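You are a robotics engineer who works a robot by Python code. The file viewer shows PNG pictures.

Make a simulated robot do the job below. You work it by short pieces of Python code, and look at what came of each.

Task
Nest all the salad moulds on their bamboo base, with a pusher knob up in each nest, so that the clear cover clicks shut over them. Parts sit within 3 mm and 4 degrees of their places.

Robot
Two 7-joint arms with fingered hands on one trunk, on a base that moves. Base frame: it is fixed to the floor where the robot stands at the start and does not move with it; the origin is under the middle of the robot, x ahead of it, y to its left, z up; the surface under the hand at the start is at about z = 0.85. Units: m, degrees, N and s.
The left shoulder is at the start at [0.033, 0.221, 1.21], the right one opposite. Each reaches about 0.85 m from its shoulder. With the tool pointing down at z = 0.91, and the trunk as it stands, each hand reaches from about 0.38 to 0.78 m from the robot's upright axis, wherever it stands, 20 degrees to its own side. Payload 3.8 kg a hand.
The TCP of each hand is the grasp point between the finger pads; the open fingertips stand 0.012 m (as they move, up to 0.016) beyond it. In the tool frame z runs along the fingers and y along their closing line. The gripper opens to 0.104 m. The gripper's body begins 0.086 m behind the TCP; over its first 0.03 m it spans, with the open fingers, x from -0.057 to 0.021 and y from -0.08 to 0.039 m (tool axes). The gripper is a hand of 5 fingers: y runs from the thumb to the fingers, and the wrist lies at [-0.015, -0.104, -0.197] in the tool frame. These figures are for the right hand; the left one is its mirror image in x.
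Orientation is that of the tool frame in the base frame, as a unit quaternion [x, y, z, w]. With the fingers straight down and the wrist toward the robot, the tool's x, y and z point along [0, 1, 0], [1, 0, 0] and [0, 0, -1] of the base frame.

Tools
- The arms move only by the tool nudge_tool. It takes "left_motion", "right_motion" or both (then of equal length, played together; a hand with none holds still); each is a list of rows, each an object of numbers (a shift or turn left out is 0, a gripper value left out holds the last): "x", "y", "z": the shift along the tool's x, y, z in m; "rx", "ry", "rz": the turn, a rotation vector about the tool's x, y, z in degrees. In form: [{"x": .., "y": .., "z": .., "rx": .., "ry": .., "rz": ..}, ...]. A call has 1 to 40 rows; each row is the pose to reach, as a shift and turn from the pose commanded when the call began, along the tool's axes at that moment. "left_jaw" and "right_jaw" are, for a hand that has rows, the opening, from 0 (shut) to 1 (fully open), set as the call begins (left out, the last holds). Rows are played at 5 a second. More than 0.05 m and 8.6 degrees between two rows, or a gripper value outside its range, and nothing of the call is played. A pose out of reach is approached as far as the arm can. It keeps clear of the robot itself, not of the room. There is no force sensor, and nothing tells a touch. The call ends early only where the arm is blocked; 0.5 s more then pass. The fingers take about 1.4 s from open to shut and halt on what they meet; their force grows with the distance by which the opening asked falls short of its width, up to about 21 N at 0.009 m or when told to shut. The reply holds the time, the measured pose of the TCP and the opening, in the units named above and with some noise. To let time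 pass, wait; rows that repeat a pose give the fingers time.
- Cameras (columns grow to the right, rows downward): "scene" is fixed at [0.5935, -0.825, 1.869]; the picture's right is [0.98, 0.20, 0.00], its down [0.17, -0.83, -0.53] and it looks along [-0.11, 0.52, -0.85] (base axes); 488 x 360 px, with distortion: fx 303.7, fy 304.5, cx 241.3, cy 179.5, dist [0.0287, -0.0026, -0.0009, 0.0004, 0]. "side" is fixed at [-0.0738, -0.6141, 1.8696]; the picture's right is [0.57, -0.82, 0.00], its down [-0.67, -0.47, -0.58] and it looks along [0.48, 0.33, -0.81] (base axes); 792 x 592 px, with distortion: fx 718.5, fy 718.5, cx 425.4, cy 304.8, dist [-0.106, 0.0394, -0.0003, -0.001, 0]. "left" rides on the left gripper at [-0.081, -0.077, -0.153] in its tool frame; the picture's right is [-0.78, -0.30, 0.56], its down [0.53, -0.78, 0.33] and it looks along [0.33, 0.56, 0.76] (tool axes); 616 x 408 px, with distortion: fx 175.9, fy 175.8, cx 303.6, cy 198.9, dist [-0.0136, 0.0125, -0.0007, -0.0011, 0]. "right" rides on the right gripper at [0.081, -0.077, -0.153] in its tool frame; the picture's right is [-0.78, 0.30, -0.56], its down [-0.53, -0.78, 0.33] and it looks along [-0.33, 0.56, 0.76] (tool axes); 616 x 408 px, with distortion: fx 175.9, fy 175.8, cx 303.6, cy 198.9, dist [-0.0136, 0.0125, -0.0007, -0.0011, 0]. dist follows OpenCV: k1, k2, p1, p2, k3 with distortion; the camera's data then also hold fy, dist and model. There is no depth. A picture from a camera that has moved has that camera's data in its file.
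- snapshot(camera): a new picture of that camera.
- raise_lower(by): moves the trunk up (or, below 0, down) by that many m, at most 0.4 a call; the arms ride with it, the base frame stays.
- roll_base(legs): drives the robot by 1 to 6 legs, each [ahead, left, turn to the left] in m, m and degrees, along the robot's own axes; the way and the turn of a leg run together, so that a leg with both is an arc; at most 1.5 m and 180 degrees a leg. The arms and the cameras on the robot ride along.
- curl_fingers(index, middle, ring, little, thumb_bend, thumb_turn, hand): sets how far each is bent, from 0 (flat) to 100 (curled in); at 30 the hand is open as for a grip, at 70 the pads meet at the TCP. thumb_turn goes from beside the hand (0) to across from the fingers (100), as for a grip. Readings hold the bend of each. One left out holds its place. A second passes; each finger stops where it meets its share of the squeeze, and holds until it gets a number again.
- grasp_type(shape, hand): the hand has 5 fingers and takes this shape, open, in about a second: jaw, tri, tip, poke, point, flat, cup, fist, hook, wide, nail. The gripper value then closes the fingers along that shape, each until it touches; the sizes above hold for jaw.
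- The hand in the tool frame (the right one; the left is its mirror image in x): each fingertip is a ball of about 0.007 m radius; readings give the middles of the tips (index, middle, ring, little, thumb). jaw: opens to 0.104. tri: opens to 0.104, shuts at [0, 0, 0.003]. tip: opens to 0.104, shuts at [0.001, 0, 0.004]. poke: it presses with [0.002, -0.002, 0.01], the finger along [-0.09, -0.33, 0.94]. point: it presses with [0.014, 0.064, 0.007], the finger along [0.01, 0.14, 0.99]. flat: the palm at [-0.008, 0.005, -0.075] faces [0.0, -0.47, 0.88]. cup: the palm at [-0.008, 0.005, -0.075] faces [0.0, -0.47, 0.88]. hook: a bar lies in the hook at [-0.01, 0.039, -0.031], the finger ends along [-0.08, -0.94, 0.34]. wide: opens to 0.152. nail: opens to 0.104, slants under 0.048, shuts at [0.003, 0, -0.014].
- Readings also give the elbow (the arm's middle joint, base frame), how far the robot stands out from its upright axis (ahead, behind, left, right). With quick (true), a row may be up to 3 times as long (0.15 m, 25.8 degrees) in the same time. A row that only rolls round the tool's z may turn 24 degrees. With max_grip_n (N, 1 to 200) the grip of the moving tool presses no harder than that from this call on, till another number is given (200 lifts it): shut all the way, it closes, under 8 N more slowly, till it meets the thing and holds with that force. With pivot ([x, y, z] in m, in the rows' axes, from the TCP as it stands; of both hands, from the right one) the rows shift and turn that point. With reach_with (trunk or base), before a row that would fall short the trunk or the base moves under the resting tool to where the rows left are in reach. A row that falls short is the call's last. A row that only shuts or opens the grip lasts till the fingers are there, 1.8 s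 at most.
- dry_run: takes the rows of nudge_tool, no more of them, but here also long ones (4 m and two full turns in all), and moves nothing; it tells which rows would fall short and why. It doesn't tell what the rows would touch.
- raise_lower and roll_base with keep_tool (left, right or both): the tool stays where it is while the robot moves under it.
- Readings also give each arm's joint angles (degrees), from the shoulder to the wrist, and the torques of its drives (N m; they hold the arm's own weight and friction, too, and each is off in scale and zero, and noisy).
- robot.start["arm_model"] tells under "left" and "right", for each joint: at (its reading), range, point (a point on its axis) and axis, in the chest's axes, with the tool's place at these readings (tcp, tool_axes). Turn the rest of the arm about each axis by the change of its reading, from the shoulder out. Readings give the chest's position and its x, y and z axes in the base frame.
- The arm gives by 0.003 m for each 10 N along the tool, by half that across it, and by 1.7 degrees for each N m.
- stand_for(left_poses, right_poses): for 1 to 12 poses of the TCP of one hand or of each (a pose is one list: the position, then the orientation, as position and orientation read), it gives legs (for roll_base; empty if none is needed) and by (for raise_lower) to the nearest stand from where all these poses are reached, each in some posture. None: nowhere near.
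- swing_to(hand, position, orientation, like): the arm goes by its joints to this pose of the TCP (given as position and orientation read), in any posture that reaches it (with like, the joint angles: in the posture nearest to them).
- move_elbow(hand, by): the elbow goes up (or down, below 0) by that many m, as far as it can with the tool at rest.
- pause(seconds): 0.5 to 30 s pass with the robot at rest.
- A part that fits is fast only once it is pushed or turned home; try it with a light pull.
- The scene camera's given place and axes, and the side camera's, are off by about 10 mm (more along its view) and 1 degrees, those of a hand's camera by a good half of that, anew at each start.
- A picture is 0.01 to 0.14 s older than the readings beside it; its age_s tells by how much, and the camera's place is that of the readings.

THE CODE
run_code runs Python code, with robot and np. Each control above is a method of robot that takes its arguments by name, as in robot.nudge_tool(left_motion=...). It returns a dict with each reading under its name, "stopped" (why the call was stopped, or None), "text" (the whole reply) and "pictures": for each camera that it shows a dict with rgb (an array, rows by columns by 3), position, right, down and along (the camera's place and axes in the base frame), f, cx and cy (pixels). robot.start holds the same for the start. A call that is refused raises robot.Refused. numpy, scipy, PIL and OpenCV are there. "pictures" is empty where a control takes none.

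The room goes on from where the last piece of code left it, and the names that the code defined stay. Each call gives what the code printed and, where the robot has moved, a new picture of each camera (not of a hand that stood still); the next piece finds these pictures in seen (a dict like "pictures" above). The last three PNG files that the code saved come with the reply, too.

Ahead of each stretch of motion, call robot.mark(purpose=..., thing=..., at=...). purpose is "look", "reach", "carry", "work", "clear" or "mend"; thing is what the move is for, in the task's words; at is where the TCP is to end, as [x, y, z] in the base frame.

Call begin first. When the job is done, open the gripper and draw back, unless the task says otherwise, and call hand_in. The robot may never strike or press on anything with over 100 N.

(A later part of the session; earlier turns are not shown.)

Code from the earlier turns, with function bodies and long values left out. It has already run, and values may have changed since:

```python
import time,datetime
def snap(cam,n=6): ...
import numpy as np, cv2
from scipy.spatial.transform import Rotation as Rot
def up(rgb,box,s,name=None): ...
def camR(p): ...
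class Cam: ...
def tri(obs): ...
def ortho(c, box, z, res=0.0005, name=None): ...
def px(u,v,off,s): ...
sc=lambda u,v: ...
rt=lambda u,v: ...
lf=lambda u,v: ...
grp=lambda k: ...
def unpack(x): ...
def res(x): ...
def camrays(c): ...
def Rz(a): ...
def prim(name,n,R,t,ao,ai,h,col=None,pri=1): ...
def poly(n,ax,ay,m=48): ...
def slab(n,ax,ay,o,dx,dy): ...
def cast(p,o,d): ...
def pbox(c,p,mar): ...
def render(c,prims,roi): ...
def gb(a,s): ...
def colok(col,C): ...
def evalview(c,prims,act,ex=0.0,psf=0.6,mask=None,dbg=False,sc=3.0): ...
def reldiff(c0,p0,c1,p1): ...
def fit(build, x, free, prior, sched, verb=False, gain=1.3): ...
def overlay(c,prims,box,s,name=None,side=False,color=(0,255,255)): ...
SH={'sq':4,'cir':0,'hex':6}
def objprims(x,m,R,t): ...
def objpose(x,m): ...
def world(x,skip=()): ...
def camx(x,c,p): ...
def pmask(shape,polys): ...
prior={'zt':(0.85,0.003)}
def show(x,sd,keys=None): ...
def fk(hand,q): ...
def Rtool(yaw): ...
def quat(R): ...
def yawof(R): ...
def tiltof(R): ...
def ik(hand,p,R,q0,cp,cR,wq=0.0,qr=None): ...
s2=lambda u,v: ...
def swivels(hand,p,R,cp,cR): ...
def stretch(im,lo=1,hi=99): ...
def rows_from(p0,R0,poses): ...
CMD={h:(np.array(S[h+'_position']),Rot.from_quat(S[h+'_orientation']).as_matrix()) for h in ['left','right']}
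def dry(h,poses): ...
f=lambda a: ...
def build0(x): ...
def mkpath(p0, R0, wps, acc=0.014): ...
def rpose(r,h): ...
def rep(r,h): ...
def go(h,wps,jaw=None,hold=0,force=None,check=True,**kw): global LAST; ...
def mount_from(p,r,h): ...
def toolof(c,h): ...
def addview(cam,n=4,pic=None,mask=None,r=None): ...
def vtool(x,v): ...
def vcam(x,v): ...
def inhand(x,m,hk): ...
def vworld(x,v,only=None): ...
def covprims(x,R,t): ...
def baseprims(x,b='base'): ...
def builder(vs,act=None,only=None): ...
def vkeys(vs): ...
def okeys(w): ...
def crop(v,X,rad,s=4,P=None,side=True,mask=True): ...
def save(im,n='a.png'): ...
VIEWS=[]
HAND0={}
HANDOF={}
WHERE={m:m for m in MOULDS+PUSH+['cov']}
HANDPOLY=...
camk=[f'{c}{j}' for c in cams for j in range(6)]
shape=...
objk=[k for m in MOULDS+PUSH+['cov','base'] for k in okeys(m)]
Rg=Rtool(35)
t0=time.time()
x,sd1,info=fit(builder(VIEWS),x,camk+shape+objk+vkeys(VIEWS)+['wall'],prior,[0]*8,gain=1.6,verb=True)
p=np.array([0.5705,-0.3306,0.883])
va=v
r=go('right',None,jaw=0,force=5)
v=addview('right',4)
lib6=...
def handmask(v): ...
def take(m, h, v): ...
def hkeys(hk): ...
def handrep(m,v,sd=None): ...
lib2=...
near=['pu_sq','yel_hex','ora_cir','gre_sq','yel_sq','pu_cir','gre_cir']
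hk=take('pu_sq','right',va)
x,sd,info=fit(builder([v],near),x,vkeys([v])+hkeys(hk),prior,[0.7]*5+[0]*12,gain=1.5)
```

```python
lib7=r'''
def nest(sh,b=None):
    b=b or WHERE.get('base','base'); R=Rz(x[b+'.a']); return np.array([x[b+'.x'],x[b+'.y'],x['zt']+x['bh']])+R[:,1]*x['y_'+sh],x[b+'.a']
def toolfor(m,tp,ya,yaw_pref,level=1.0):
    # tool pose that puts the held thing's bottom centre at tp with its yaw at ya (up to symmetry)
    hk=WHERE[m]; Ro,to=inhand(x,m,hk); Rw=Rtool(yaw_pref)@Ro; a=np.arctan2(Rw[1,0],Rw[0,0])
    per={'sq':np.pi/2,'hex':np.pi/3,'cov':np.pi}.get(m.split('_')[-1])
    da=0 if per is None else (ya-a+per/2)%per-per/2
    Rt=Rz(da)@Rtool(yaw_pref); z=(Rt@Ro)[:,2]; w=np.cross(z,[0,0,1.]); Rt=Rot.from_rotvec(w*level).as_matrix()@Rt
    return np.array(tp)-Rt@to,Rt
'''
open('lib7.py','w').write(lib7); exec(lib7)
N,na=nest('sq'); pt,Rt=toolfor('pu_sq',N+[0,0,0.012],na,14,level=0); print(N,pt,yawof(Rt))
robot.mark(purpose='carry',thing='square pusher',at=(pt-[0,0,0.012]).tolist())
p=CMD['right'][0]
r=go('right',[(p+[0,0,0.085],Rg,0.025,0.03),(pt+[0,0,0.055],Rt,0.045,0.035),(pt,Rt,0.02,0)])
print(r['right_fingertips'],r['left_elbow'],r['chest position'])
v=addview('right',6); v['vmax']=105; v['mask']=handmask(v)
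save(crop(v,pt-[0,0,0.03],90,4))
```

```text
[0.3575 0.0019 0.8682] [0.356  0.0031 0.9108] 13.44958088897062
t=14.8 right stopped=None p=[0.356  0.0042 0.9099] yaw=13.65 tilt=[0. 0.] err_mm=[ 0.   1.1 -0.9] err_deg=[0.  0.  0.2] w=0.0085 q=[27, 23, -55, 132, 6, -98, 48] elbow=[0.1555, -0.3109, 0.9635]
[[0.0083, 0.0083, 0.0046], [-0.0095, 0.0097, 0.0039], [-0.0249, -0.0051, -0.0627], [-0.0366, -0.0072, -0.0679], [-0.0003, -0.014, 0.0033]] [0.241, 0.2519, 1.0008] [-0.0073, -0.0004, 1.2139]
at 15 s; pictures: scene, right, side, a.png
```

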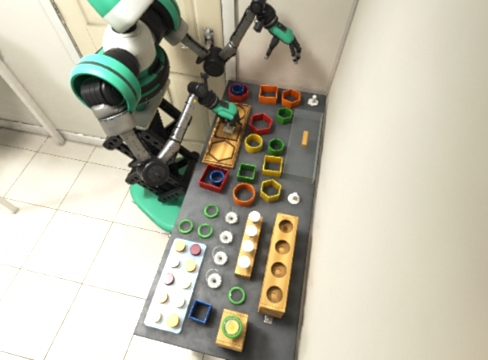

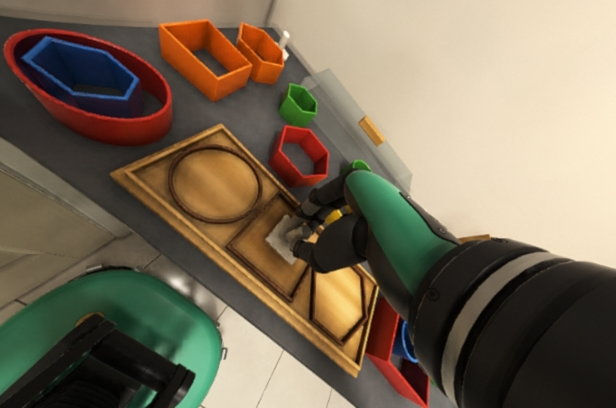

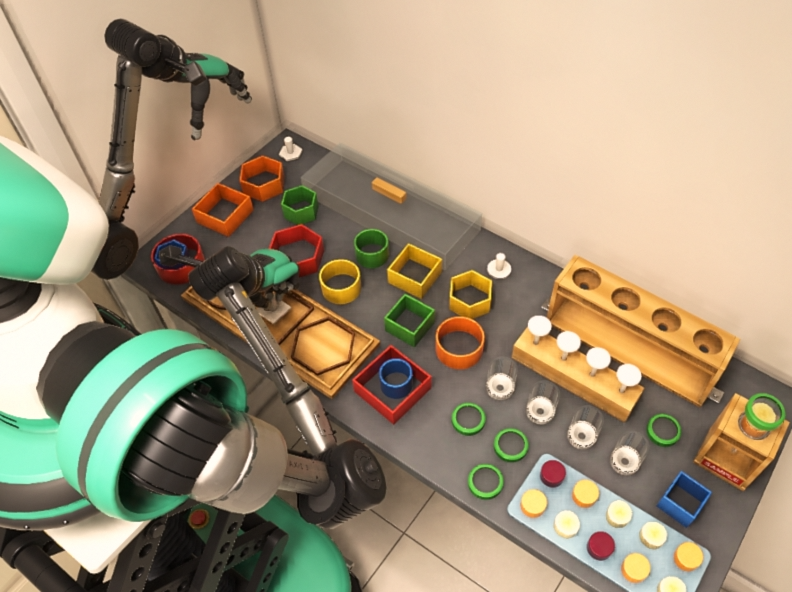

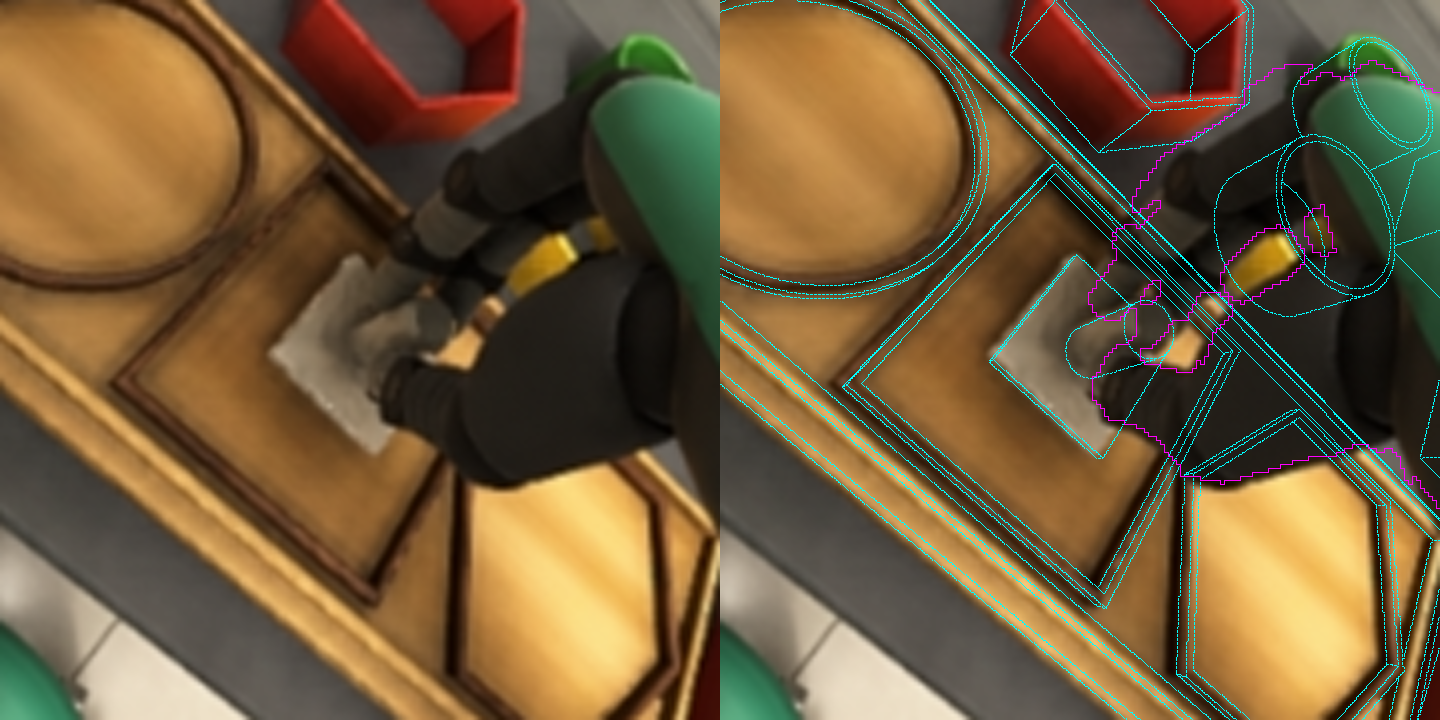

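```python
lib8=r'''
def armmask(v):
    c=vcam(x,v); r=v['r']; cp=np.array(r['chest position']); cR=np.array(r['chest axes']).T; m=np.zeros(c.rgb.shape[:2],np.uint8); fz=m.copy()
    def caps(m,a,b,ra,rb):
        for s in np.linspace(0,1,24):
            X=np.array(a)*(1-s)+np.array(b)*s; z=((X-c.t)@c.R)[2]
            if z<0.08: continue
            uv=c.proj(X); rr=c.fx*(ra*(1-s)+rb*s)/z
            if np.abs(uv).max()<3000: cv2.circle(m,(int(round(uv[0])),int(round(uv[1]))),int(round(rr)),1,-1)
    for h in ('left','right'):
        if h==v['cam']: continue
        sg=1 if h=='right' else -1
        P,Q,pj,ax=fk(h,r[h+'_joint angles']); pj=pj@cR.T+cp; ax=ax@cR.T; p,R=rpose(r,h); T=np.array(r[h+'_fingertips'])@R.T+p; L=lambda *a:p+R@np.array([a[0]*sg,a[1],a[2]])
        caps(m,pj[1]+[0,0,0.03],pj[1]+[0,0,0.03],0.135,0.135); caps(m,pj[1],pj[1]*.5+pj[3]*.5,0.07,0.062); caps(m,pj[1],pj[3],0.04,0.04)
        caps(m,pj[3]-ax[3]*0.025,pj[3]+ax[3]*0.025,0.055,0.055); caps(m,pj[3],pj[4],0.045,0.04); caps(m,pj[4],pj[5],0.034,0.027)
        caps(m,pj[5]-ax[5]*0.025,pj[5]+ax[5]*0.025,0.036,0.036); caps(m,pj[5],L(-0.015,-0.04,-0.12),0.04,0.04); caps(m,L(-0.015,-0.04,-0.12),L(-0.017,0.015,-0.075),0.036,0.04)
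        caps(m,L(0.081,-0.077,-0.16),L(0.081,-0.077,-0.16),0.024,0.024); caps(m,L(0.081,-0.077,-0.16),pj[6],0.008,0.008)
        for i in range(2): caps(fz,T[i],L(0,0.036,-0.062),0.012,0.022)
        caps(fz,L(-0.035,0.02,-0.03),L(-0.035,0.02,-0.06),0.02,0.02); caps(fz,T[4],L(0,-0.022,-0.088),0.012,0.024)
    caps(m,cp+[0,0,-0.25],cp+[0,0,0.33],0.15,0.14)
    hsv=cv2.cvtColor(cv2.GaussianBlur(c.rgb,(0,0),0.7),cv2.COLOR_RGB2HSV).astype(float); chroma=hsv[...,1]*hsv[...,2]/255
    return ((m>0)|(fz>0)&(chroma<22+0.15*hsv[...,2])&(hsv[...,2]<v.get('vmax',190))).astype(np.uint8)
def fixedview(cam,tv=None,n=2,vmax=190,pic=None):
    v=addview(cam,n,pic=pic); v['tv']=tv; v['vmax']=vmax; v['mask']=armmask(v); return v
def regrip(m,sd=(0.002,0.002,0.0006,0.03,0.03,0.04)):
    old=WHERE[m]; hk=m+'#%d_'%len(HAND0); HAND0[hk]=HAND0[old]; HANDOF[hk]=HANDOF[old]
    for j in range(6): x[hk+str(j)]=x[old+str(j)]; prior[hk+str(j)]=(x[old+str(j)],sd[j])
    if 'cir' in m: prior[hk+'5']=(0,1e-4)
    WHERE[m]=hk; return hk
'''
open('lib8.py','w').write(lib8); exec(lib8)
lib2=lib2.replace("(hsv[:,1]<0.38)&(hsv[:,2]>0.42)","(hsv[:,1]<0.36)&(hsv[:,2]>0.3)"); open('lib2.py','w').write(lib2); exec(lib2)
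hk0=hk; hk=regrip('pu_sq'); v['where']=dict(WHERE); v['vmax']=80; v['mask']=handmask(v); vh=v
vs_=fixedview('side',vh,vmax=110); vc_=fixedview('scene',vh,vmax=110)
x,sd,info=fit(builder([vh]),x,vkeys([vh])+hkeys(hk),{**prior,**{k:(0,0.003) for k in vkeys([vh])}},[1.2]*5+[0]*8,gain=1.5); show(x,sd); print(info); handrep('pu_sq',vh,sd)
N,na=nest('sq')
save(crop(vh,N,100,4),'a.png'); save(crop(vs_,N,70,5),'b.png'); save(crop(vc_,N,40,8),'c.png')
```

```text
v10_0=0.0(0.0); v10_1=-3.2(0.1); v10_2=1.3(0.0); v10_3=0.01d(0.01); v10_4=-0.20d(0.02); v10_5=-0.01d(0.01); pu_sq#1_0=-0.1(0.4); pu_sq#1_1=1.5(0.3); pu_sq#1_2=30.7(0.6); pu_sq#1_3=0.06d(1.35); pu_sq#1_4=-1.37d(1.38); pu_sq#1_5=-1.10d(0.76)
[{'base': (3787, 6.4), 'lip': (7671, 7.4), 'rib_sq': (2580, 5.2), 'rib_cir': (2880, 3.6), 'rib_hex': (1736, 5.9), 'red_hex': (2019, 2.8), 'gre_hex': (1157, 2.8), 'gre_cir': (220, 7.5), 'yel_cir': (125, 16.7), 'ora_hex': (1568, 4.2), 'ora_sq': (2755, 3.8), 'red_cir': (3512, 4.0), 'blu_hex': (2335, 4.3), 'red_sq': (1143, 5.7), 'blu_cir': (328, 9.4), 'pu_sq': (374, 7.3), 'pu_sqK': (22, 31.5), 'pu_hex': (96, 8.8), 'pu_hexK': (193, 7.5), 'handle': (520, 2.8)}]
pu_sq in hand mm [-0.08  1.49 30.67] rot [ 0.06 -1.37 -1.1 ] | world [0.3584 0.0026 0.8813] yaw -1.47 lean(x,y) [-0.41  1.33] sd [0.37 0.32 0.57 1.35 1.38 0.76]
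at 15 s; pictures: a.png, b.png, c.png
```

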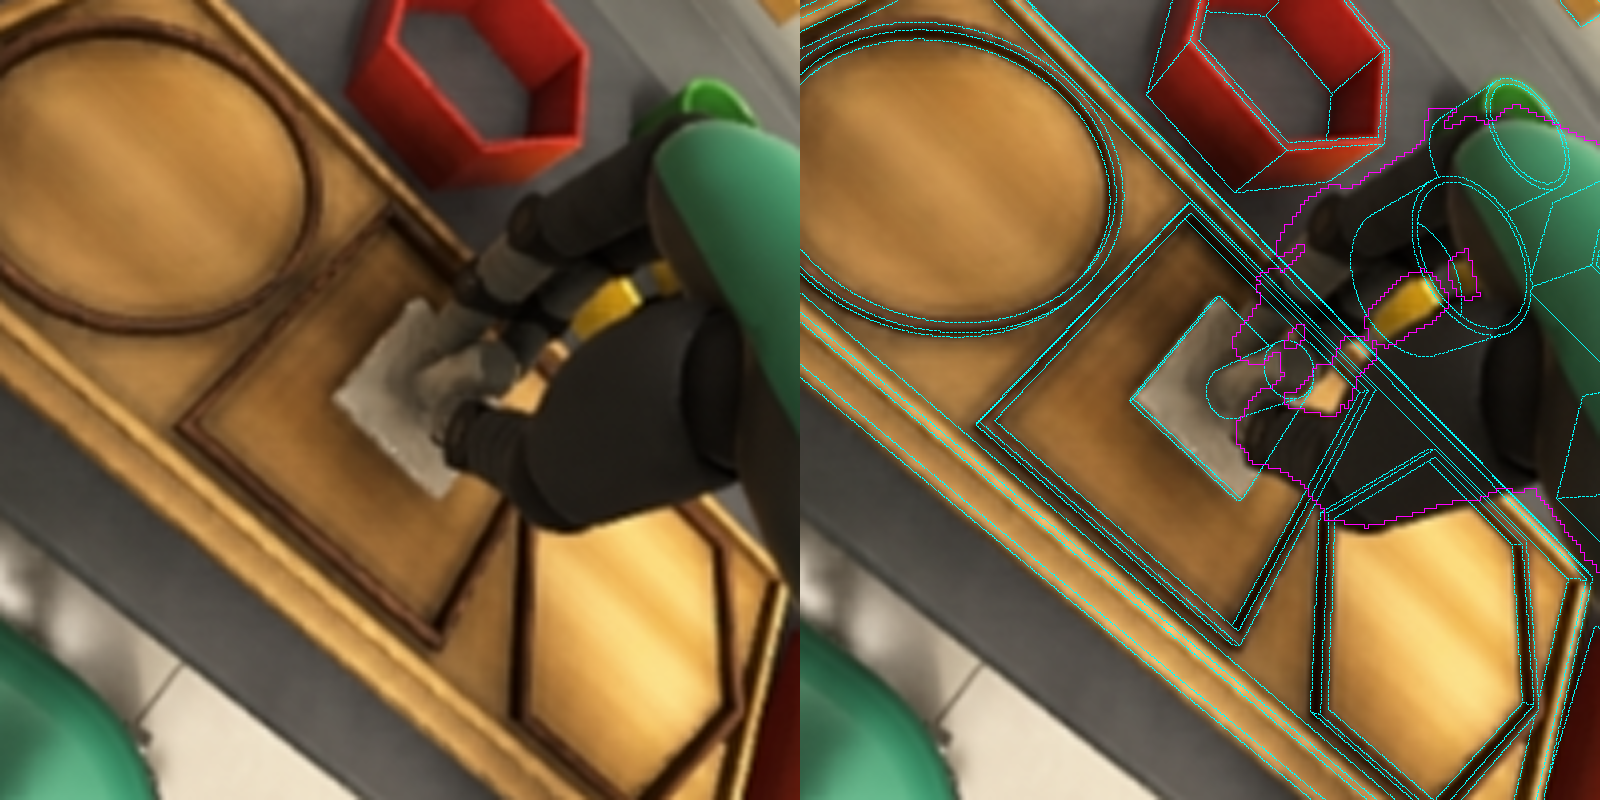

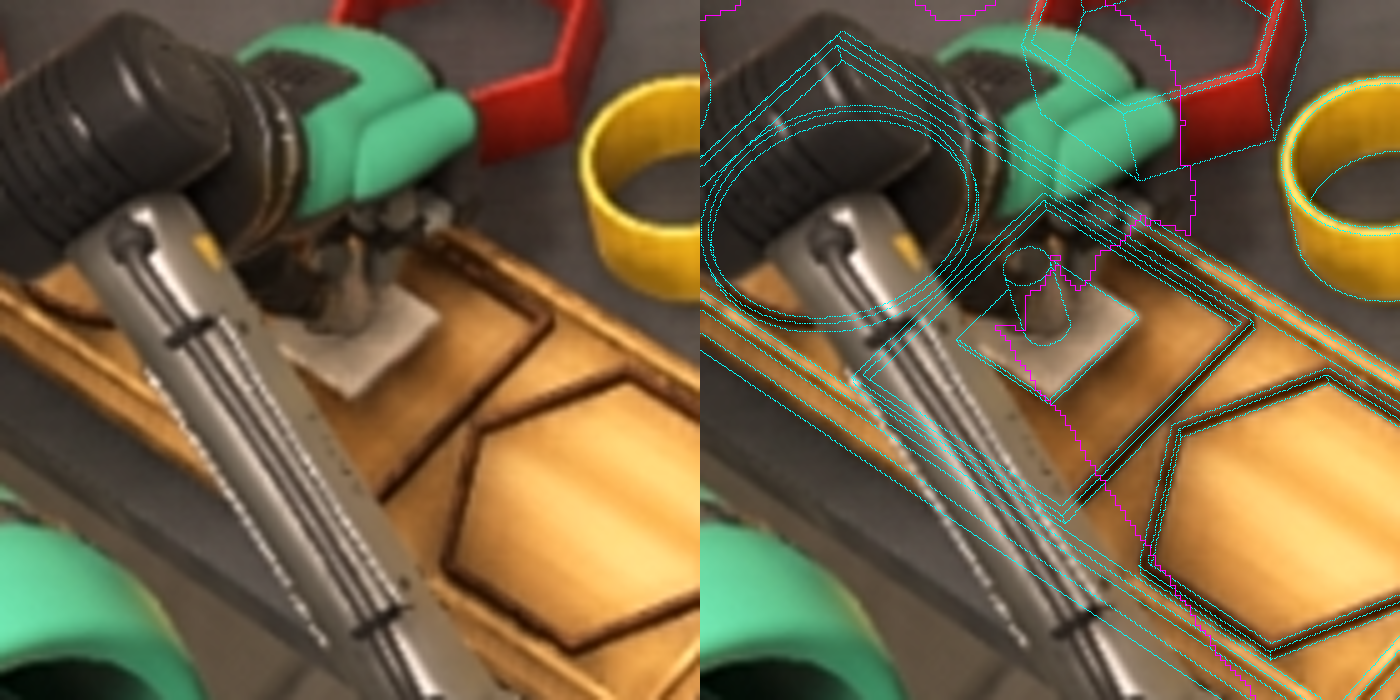

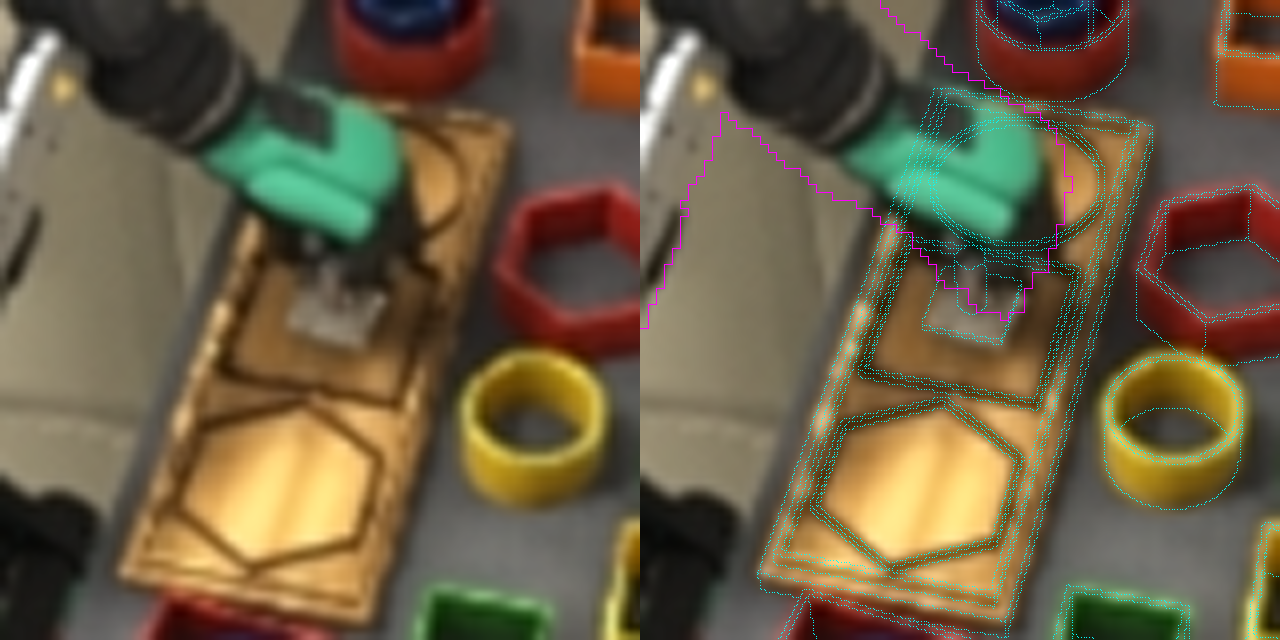

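```python
lib9=r'''
def baseprims(x,b='base'):
    k=x['by']/0.171; R=Rz(x[b+'.a']); t=np.array([x[b+'.x'],x[b+'.y'],x['zt']]); T=t+[0,0,x['bh']]
    P=[prim('base',4,R,t,(x['bx'],x['by']),0,x['bh'],'wood',0),prim('lip',4,R,T,(x['lx'],x['ly']),(x['lx']-k*x['lw'],x['ly']-k*x['lw']),k*x['lh'],'wood',1)]
    for sh,n in SH.items(): P.append(prim('rib_'+sh,n,R,T+R[:,1]*x['y_'+sh]+R[:,0]*x.get('x_'+sh,0),x['ra']+k*x['rw'],x['ra'],k*x['rh'],'rib',1))
    return P
def objprims(x,m,R,t):
    cn,sh=m.split('_'); k=x['by']/0.171
    if cn=='pu':
        return [prim(m,SH[sh],R,t,x['pa'],0,k*x['pt'],'whi',2),prim(m+'K',0,R,t+R[:,2]*k*x['pt'],x['kr'],0,x['kh']-k*x['pt'],'whi',3)]
    a=x['a_'+cn]+x.get(m+'.da',0); return [prim(m,SH[sh],R,t,a,a-k*x['wall'],x['h']+x.get(m+'.dh',0),cn,2)]
'''
open('lib9.py','w').write(lib9); exec(lib9)
lib2=lib2.replace("for it in range(4):\n        r=I-synth()","for it in range(NIT[0]):\n        r=I-synth()").replace("LB=globals()","NIT=globals().get('NIT',[4]); LB=globals()"); open('lib2.py','w').write(lib2); exec(lib2)
x['wall']=0.003
for w in VIEWS:
    if w['cam'] in('left','right') and 'vmax' not in w: w['mask']=handmask(w)
use=[VIEWS[i] for i in (2,3,4,5,6,7,8,10)]
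t0=time.time()
x,sd1,info=fit(builder(use),x,camk+shape+objk+vkeys(use)+hkeys(hk),prior,[0]*14,gain=1.6,verb=True); print(time.time()-t0)
show(x,sd1,camk+shape+vkeys(use)+okeys('pu_sq')+okeys('base')); handrep('pu_sq',vh,sd1); print(nest('sq'))
```

```text
0 step side2 -0.0066 chi 205.4
0 step pu_sq#1_3 -0.00433 chi 145.3
0 step pu_sq#1_3 0.00294 chi 111.4
0 step pu_sq#1_3 -0.00334 chi 79.8
0 step pu_sq#1_3 0.00171 chi 57.2
0 step pu_sq#1_3 -0.00325 chi 41.4
0 step pu_sq#1_3 0.00288 chi 31.6
0 step pu_sq#1_3 -0.00235 chi 25.8
0 step pu_sq#1_3 0.0024 chi 22.6
0 step pu_sq#1_5 0.00211 chi 21.3
0 step pu_sq#1_4 0.0016 chi 19.8
0 step pu_hex.a 0.00039 chi 19.2
0 step pu_sq#1_3 -0.00046 chi 18.8
0 step pu_sq#1_3 0.00191 chi 19.0
75.53419756889343
side0=-1.8(1.9); side1=4.4(1.2); side2=2.2(2.3); side3=0.36d(0.02); side4=0.09d(0.06); side5=0.47d(0.08); scene0=-1.1(2.3); scene1=5.6(1.9); scene2=7.9(2.2); scene3=-0.31d(0.07); scene4=-0.21d(0.10); scene5=-0.64d(0.10); left0=-1.9(1.4); left1=4.1(1.2); left2=12.4(1.5); left3=-0.17d(0.10); left4=0.12d(0.09); left5=-0.19d(0.11); right0=5.7(1.1); right1=-1.4(1.1); right2=-5.8(1.4); right3=0.32d(0.06); right4=-0.22d(0.05); right5=0.46d(0.08); zt=851.6(1.4); h=38.3(0.1); a_blu=26.0(0.0); a_gre=30.5(0.0); a_yel=35.0(0.1); a_ora=39.5(0.1); a_red=44.0(0.1); pa=21.6(0.0); kr=7.8(0.1); kh=37.4(0.1); bx=63.5(0.1); by=172.6(0.2); bh=15.2(0.1); lx=56.6(0.1); ly=165.8(0.2); ra=45.7(0.1); y_cir=110.0(0.2); y_sq=7.3(0.0); y_hex=-102.6(0.2); hx=8.7(0.1); hy=34.3(0.2); hh=16.8(0.3); hz=47.3(0.3); v2_0=-0.0(0.6); v2_1=0.2(0.6); v2_2=-0.1(0.6); v2_3=-0.01d(0.08); v2_4=0.00d(0.08); v2_5=0.01d(0.08); v3_0=0.1(0.5); v3_1=0.4(0.5); v3_2=-0.2(0.4); v3_3=-0.01d(0.04); v3_4=-0.06d(0.05); v3_5=-0.01d(0.04); v4_0=-0.5(0.3); v4_1=0.4(0.3); v4_2=0.6(0.3); v4_3=-0.05d(0.04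); v4_4=-0.05d(0.04); v4_5=-0.04d(0.04); v7_0=-0.1(0.3); v7_1=-0.3(0.3); v7_2=-0.5(0.3); v7_3=0.14d(0.04); v7_4=0.12d(0.04); v7_5=0.06d(0.04); v8_0=0.4(0.3); v8_1=0.1(0.3); v8_2=-0.1(0.3); v8_3=-0.01d(0.04); v8_4=0.04d(0.04); v8_5=0.08d(0.04); v10_0=0.2(0.5); v10_1=-0.7(0.5); v10_2=0.4(0.3); v10_3=-0.08d(0.04); v10_4=0.00d(0.04); v10_5=-0.09d(0.04); pu_sq.x=570.2(1.0); pu_sq.y=-333.6(1.0); pu_sq.a=18.73d(0.20); base.x=355.8(1.1); base.y=-4.5(1.1); base.a=-0.71d(0.09)
pu_sq in hand mm [-1.3   0.19 30.65] rot [-0.22 -1.45 -1.18] | world [0.3575 0.0035 0.8804] yaw -1.46 lean(x,y) [-0.49  1.42] sd [1.08 1.06 0.59 1.33 1.38 0.77]
(array([0.3558, 0.0028, 0.8668]), np.float64(-0.012458748950759447))
at 15 s; pictures: none, as the robot has not moved
```

```python
for j in range(3): prior[hk+str(j)]=(x[hk+str(j)],prior[hk+str(j)][1])
vs_['act']=vc_['act']=['pu_sq']
x,sd,info=fit(builder([vh,vs_,vc_],['pu_sq']),x,hkeys(hk),prior,[0]*10,gain=1.5); handrep('pu_sq',vh,sd); print(info)
def corrected(h,v,pt,Rt):
    p,R=vtool(x,v); cp,cR=CMD[h]
    return cp+(pt-p),(Rt@R.T)@cR
N,na=nest('sq'); pt,Rt=toolfor('pu_sq',N+[0,0,0.0002],na,14,level=0.5); pc,Rc=corrected('right',vh,pt,Rt); print(pt,yawof(Rt),tiltof(Rt),pc-CMD['right'][0])
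r=go('right',[(pc+[0,0,0.004],Rc,0.008,0.002),(pc,Rc,0.003,0)])
hk=regrip('pu_sq',(0.001,0.001,0.0006,0.02,0.02,0.02)); v=addview('right',6); v['vmax']=80; v['mask']=handmask(v); vh=v
vs_=fixedview('side',vh,vmax=110); vs_['act']=['pu_sq']
x,sd,info=fit(builder([vh,vs_]),x,vkeys([vh])+hkeys(hk),prior,[0.7]*3+[0]*8,gain=1.5); show(x,sd,vkeys([vh])); handrep('pu_sq',vh,sd); print(N,vtool(x,vh)[0]-pt)
save(np.vstack([crop(vh,N,60,5),crop(vs_,N,50,6)]))
```

```text
pu_sq in hand mm [-1.42  0.12 30.8 ] rot [ 0.27 -0.89 -0.76] | world [0.3574 0.0034 0.8803] yaw -1.90 lean(x,y) [0.12 1.  ] sd [0.26 0.23 0.38 0.95 1.18 0.64]
[{'pu_sq': (364, 7.2), 'pu_sqK': (30, 27.0)}, {'pu_sq': (186, 4.2)}, {'pu_sq': (112, 9.3), 'pu_sqK': (13, 12.5)}]
[0.3554 0.0039 0.8978] 14.679354158506893 [ 0.5247 -0.0257] [-0.0017 -0.0008 -0.0132]
t=15.8 right stopped=None p=[0.3552 0.0036 0.8976] yaw=14.54 tilt=[ 0.54 -0.42] err_mm=[0.9 1.4 0. ] err_deg=[ 0.07 -0.35 -0.09] w=0.0086 q=[26, 24, -56, 132, 5, -95, 48] elbow=[0.1487, -0.3172, 0.9583]
v13_0=-0.7(0.0); v13_1=0.3(0.0); v13_2=-0.5(0.0); v13_3=0.11d(0.01); v13_4=0.13d(0.01); v13_5=0.05d(0.01)
pu_sq in hand mm [-2.21  0.94 30.51] rot [ 0.72 -0.52 -0.72] | world [0.3576 0.0018 0.8683] yaw -0.78 lean(x,y) [0.26 0.22] sd [0.28 0.22 0.44 0.91 0.93 0.62]
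[0.3558 0.0028 0.8668] [ 0.0006 -0.0005  0.001 ]
at 16 s; pictures: scene, right, side, a.png
```

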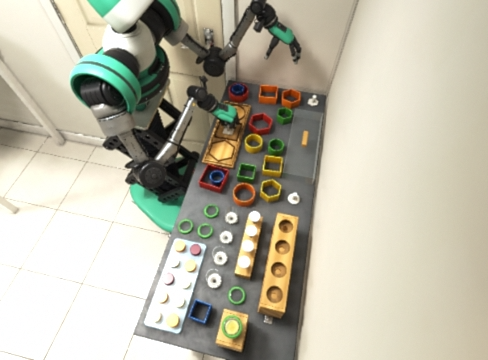

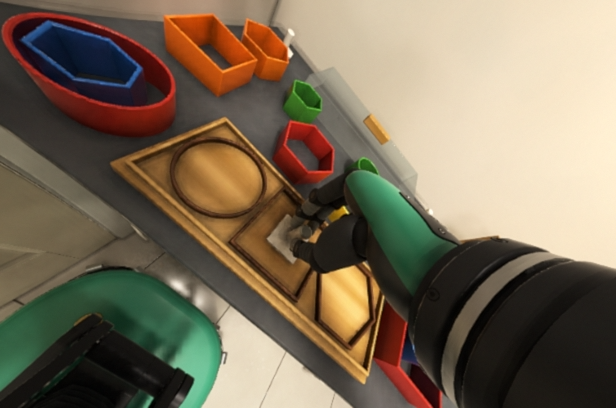

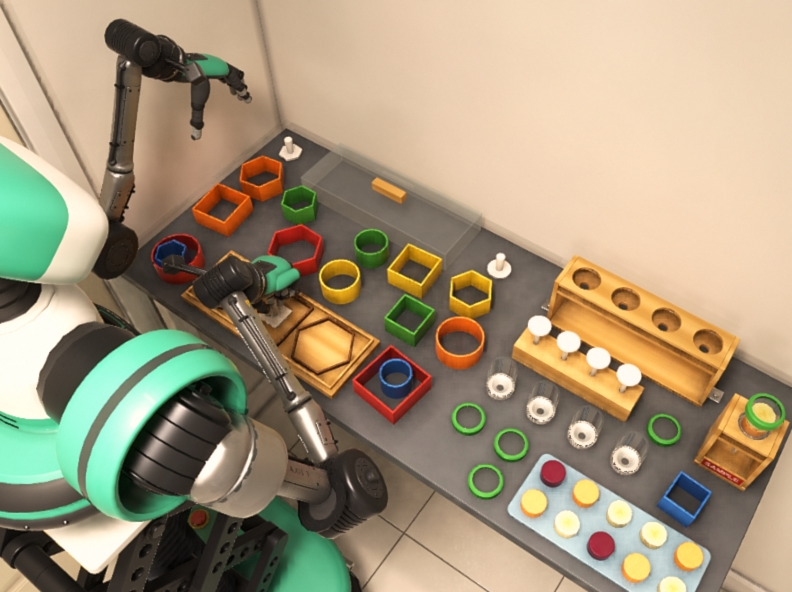

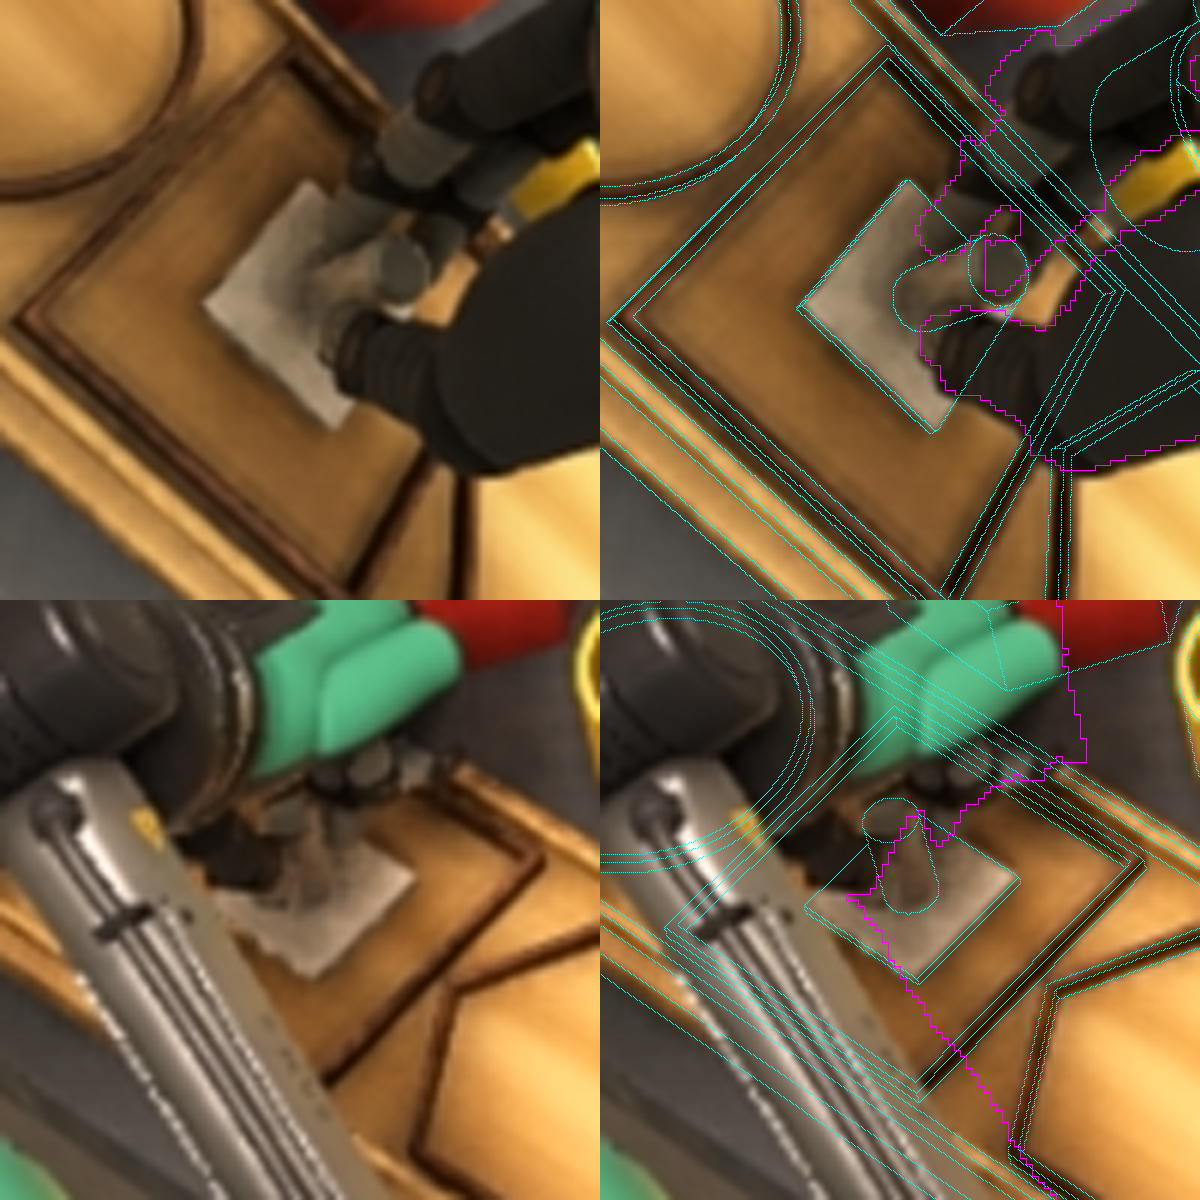

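```python
def norm(im): return np.clip(im.astype(float)*170/np.percentile(im,90),0,255).astype(np.uint8)
box=(258,205,322,272)
save(np.hstack([norm(up(VIEWS[i]['pic']['rgb'],box,8)) for i in (9,10,13)]),'a.png')
for i in (9,10,13): print(VIEWS[i]['r']['right_fingertips'],VIEWS[i]['r']['right_width'])
pr2=dict(prior)
for j in range(6): pr2[hk+str(j)]=(x[hk+str(j)],[0.003,0.003,0.003,0.015,0.015,0.05][j])
vc_=fixedview('scene',vh,vmax=110); vc_['act']=['pu_sq']
y,sd,info=fit(builder([vh,vs_,vc_],['pu_sq']),x,hkeys(hk),pr2,[0]*14,gain=1.5); xo=x; x=y; handrep('pu_sq',vh,sd); print(info)
save(np.vstack([crop(vh,N,36,8),crop(vs_,N,24,12)]),'b.png')
```

```text
[[0.0093, 0.0078, 0.0034], [-0.0096, 0.0114, 0.0036], [-0.0248, -0.007, -0.0549], [-0.0364, -0.0075, -0.0624], [-0.0001, -0.0165, 0.0033]] 0.0093
[[0.0083, 0.0083, 0.0046], [-0.0095, 0.0097, 0.0039], [-0.0249, -0.0051, -0.0627], [-0.0366, -0.0072, -0.0679], [-0.0003, -0.014, 0.0033]] 0.0085
[[0.0083, 0.0083, 0.0046], [-0.0087, 0.0087, 0.0042], [-0.0249, -0.0051, -0.0627], [-0.0366, -0.0072, -0.0679], [-0.0003, -0.014, 0.0033]] 0.0086
pu_sq in hand mm [-2.3   1.07 30.24] rot [ 0.82 -0.42 -0.63] | world [0.3578 0.0017 0.8685] yaw -0.87 lean(x,y) [0.39 0.14] sd [0.32 0.25 0.63 0.79 0.79 0.82]
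[{'pu_sq': (234, 10.7), 'pu_sqK': (37, 7.6)}, {'pu_sq': (75, 3.1)}, {'pu_sq': (102, 12.2), 'pu_sqK': (16, 14.7)}]
at 16 s; pictures: a.png, b.png
```

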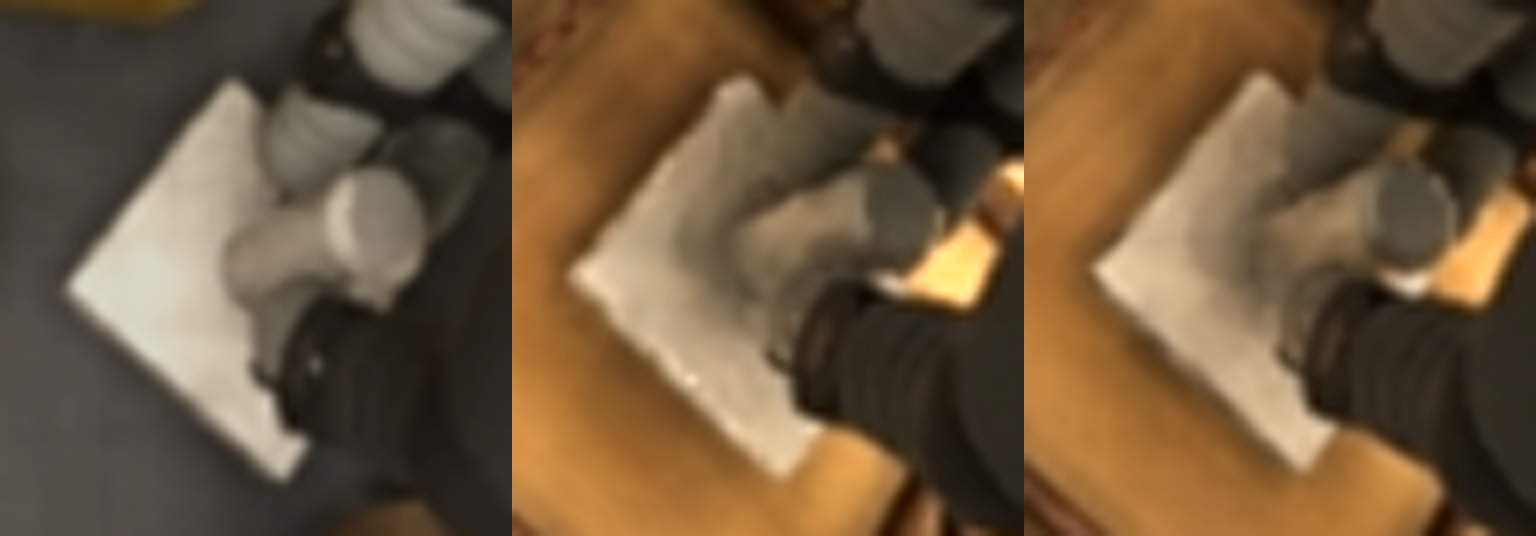

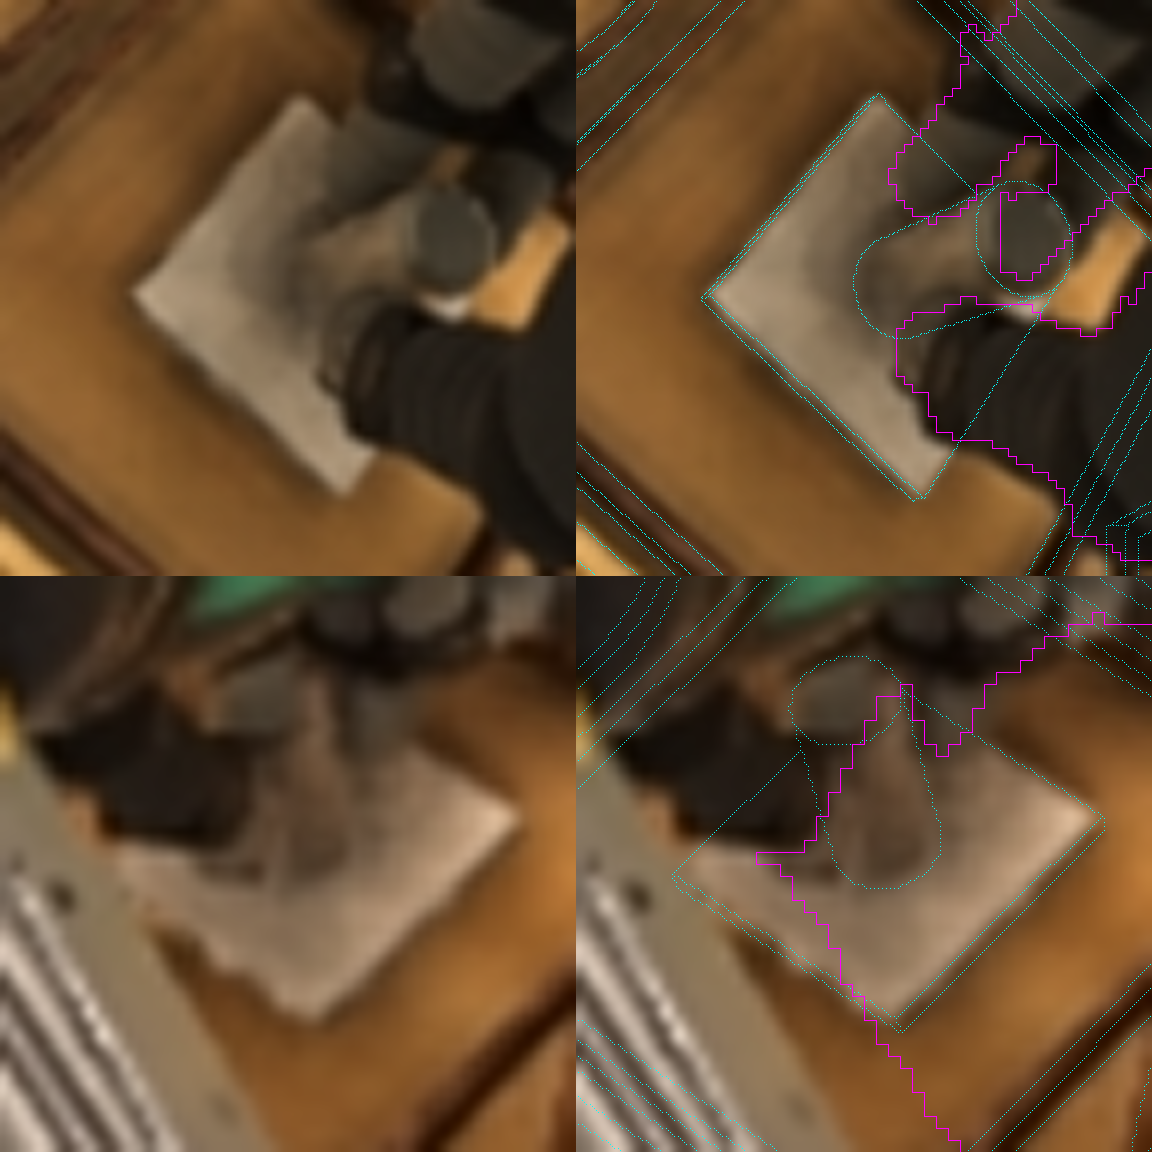

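```python
p,R=CMD['right']; d=np.array([-0.0017,0.0007,0])
r=go('right',[(p+d*0.8+[0,0,0.001],R,0.002,0),(p+d+[0,0,-0.0003],R,0.002,0)])
hk=regrip('pu_sq',(0.001,0.001,0.0006,0.02,0.02,0.02)); v=addview('right',6); v['vmax']=70; v['mask']=handmask(v); vh=v
vs_=fixedview('side',vh,vmax=80); vs_['act']=['pu_sq']
x,sd,info=fit(builder([vh,vs_]),x,vkeys([vh])+hkeys(hk),prior,[0.7]*3+[0]*8,gain=1.5); show(x,sd,vkeys([vh])); handrep('pu_sq',vh,sd); print(N,vtool(x,vh)[0]-pt,info[1])
save(np.vstack([crop(vh,N,36,8),crop(vs_,N,24,12)]),'b.png')
```

```text
t=16.7 right stopped=None p=[0.3527 0.0024 0.8982] yaw=14.54 tilt=[ 0.54 -0.42] err_mm=[ 0.1 -0.5  0.9] err_deg=[ 0.07 -0.35 -0.09] w=0.0075 q=[26, 24, -56, 132, 5, -95, 48] elbow=[0.1494, -0.3191, 0.9583]
v16_0=0.5(0.0); v16_1=0.1(0.0); v16_2=1.0(0.0); v16_3=0.00d(0.01); v16_4=-0.00d(0.01); v16_5=0.04d(0.01)
pu_sq in hand mm [-2.44  1.11 30.01] rot [ 1.12 -0.64 -1.26] | world [0.3557 0.002  0.8687] yaw -0.34 lean(x,y) [0.62 0.42] sd [0.28 0.24 0.4  0.9  0.92 0.69]
[0.3558 0.0028 0.8668] [-0.0015 -0.0002  0.0009] {'pu_sq': (102, 3.8)}
at 17 s; pictures: scene, side, b.png
```

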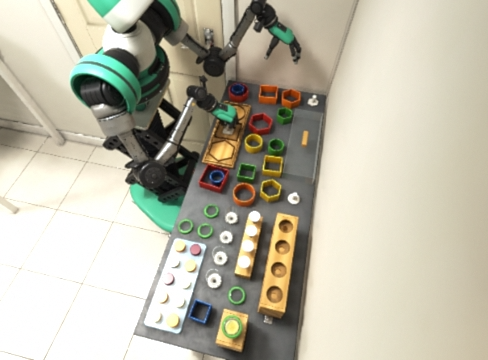

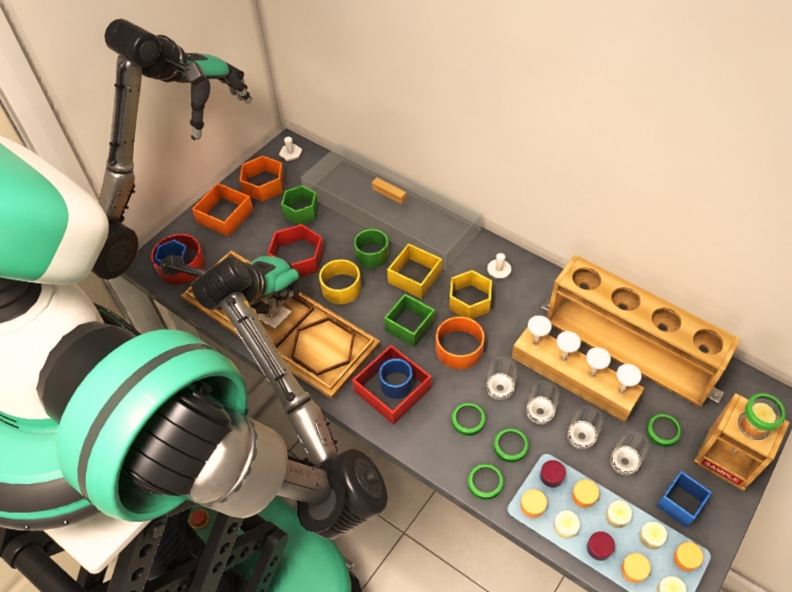

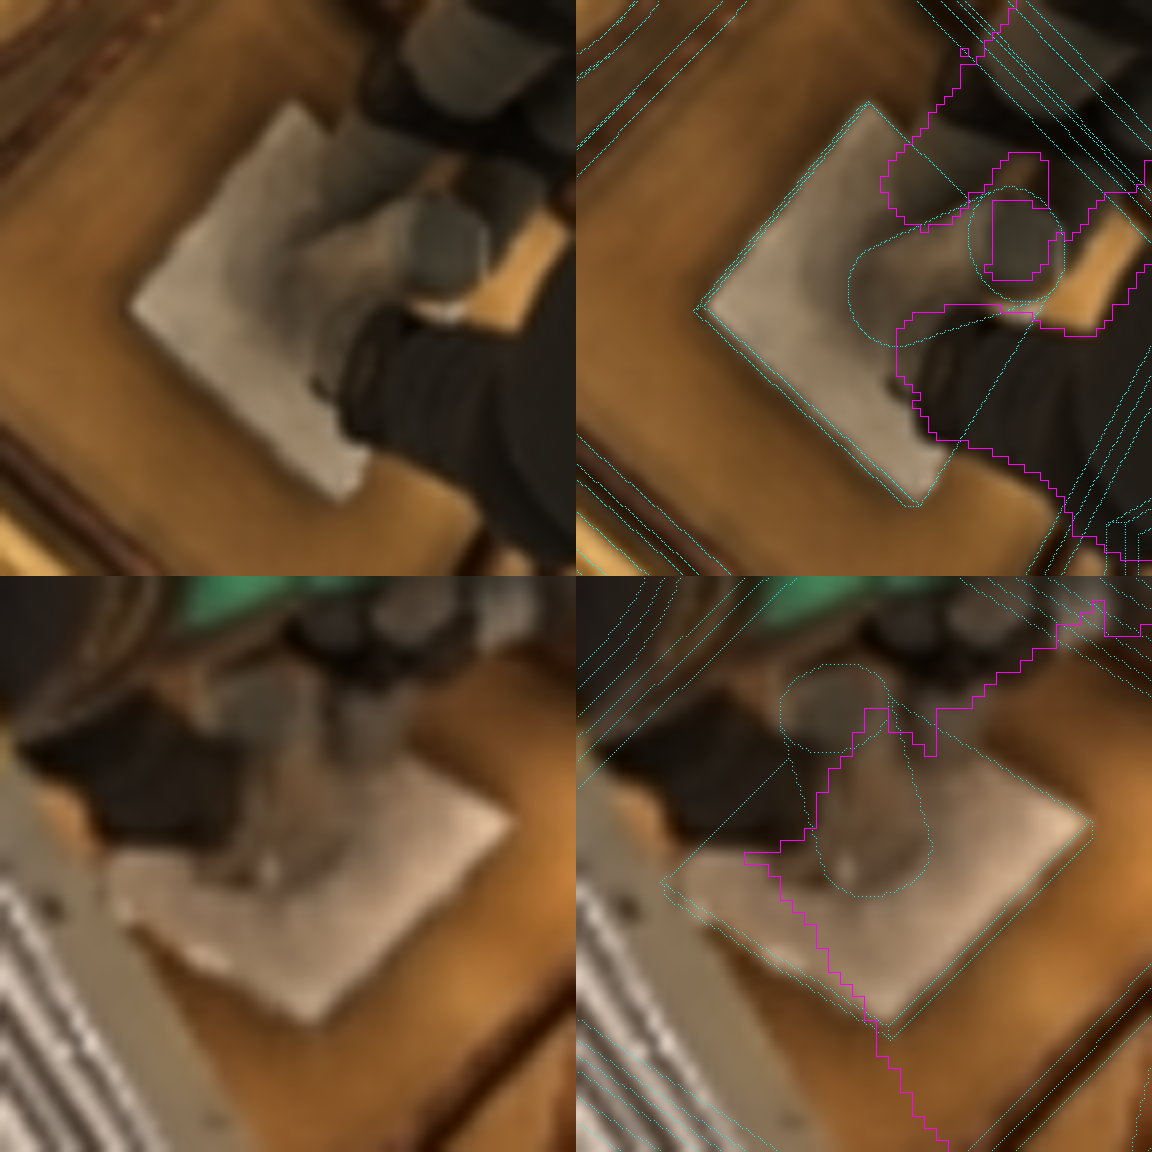

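```python
lib10=r'''
def put(m,v):
    hk=WHERE[m]; p,Rt=vtool(x,v); Ro,to=inhand(x,m,hk); R=Rt@Ro; t=p+Rt@to
    w=m+'@%d'%len(VIEWS); per={'sq':np.pi/2,'hex':np.pi/3,'cov':np.pi}.get(m.split('_')[-1],2*np.pi)
    x[w+'.x'],x[w+'.y'],x[w+'.z'],x[w+'.on']=t[0],t[1],0.0,1; x[w+'.a']=0.0 if 'cir' in m else (np.arctan2(R[1,0],R[0,0])+per/2)%per-per/2
    prior[w+'.a']=(x[w+'.a'],0.2); WHERE[m]=w; return w
def placedrep(ms,sd=None):
    for m in ms:
        w=WHERE[m]; N,na=nest(m.split('_')[1])
        print('  %s off mm (%.2f, %.2f) z %.2f yaw %.2f'%(m,(x[w+'.x']-N[0])*1000,(x[w+'.y']-N[1])*1000,x[w+'.z']*1000,0 if 'cir' in m else np.degrees(x[w+'.a']-na)),'' if sd is None else 'sd '+str(np.round([sd[k]*1000 for k in (w+'.x',w+'.y',w+'.z') if k in sd],2)))
'''
open('lib10.py','w').write(lib10); exec(lib10)
robot.mark(purpose='clear',thing='square pusher',at=(CMD['right'][0]+[0,0,0.07]).tolist())
r=go('right',None,jaw=0.036)
w=put('pu_sq',vh); v=addview('right',6); v['vmax']=70; v['mask']=handmask(v); vr=v
vs_=fixedview('side',vr,vmax=80); vs_['act']=['pu_sq']
x,sd,info=fit(builder([vr,vs_]),x,vkeys([vr])+okeys(w)+[w+'.z'],prior,[0.7]*3+[0]*8,gain=1.5); show(x,sd); placedrep(['pu_sq'],sd); print(vtool(x,vr)[0])
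save(np.vstack([crop(vr,N,36,8),crop(vs_,N,24,12)]),'b.png')
```

```text
t=18.6 right stopped=None p=[0.3534 0.0039 0.8969] yaw=14.54 tilt=[ 0.52 -0.26] err_mm=[ 0.8  1.  -0.4] err_deg=[ 0.05 -0.18 -0.09] w=0.0347 q=[25, 24, -56, 132, 5, -95, 48] elbow=[0.1494, -0.3191, 0.9583]
v18_0=0.3(0.0); v18_1=-0.7(0.0); v18_2=0.6(0.0); v18_3=0.04d(0.01); v18_4=0.10d(0.01); v18_5=0.08d(0.01); pu_sq@18.x=355.3(0.3); pu_sq@18.y=2.5(0.2); pu_sq@18.a=0.30d(0.60); pu_sq@18.z=1.4(0.4)
  pu_sq off mm (-0.51, -0.35) z 1.42 yaw 1.02 sd [0.27 0.16 0.4 ]
[0.3537 0.0038 0.8975]
at 19 s; pictures: scene, right, side, b.png
```

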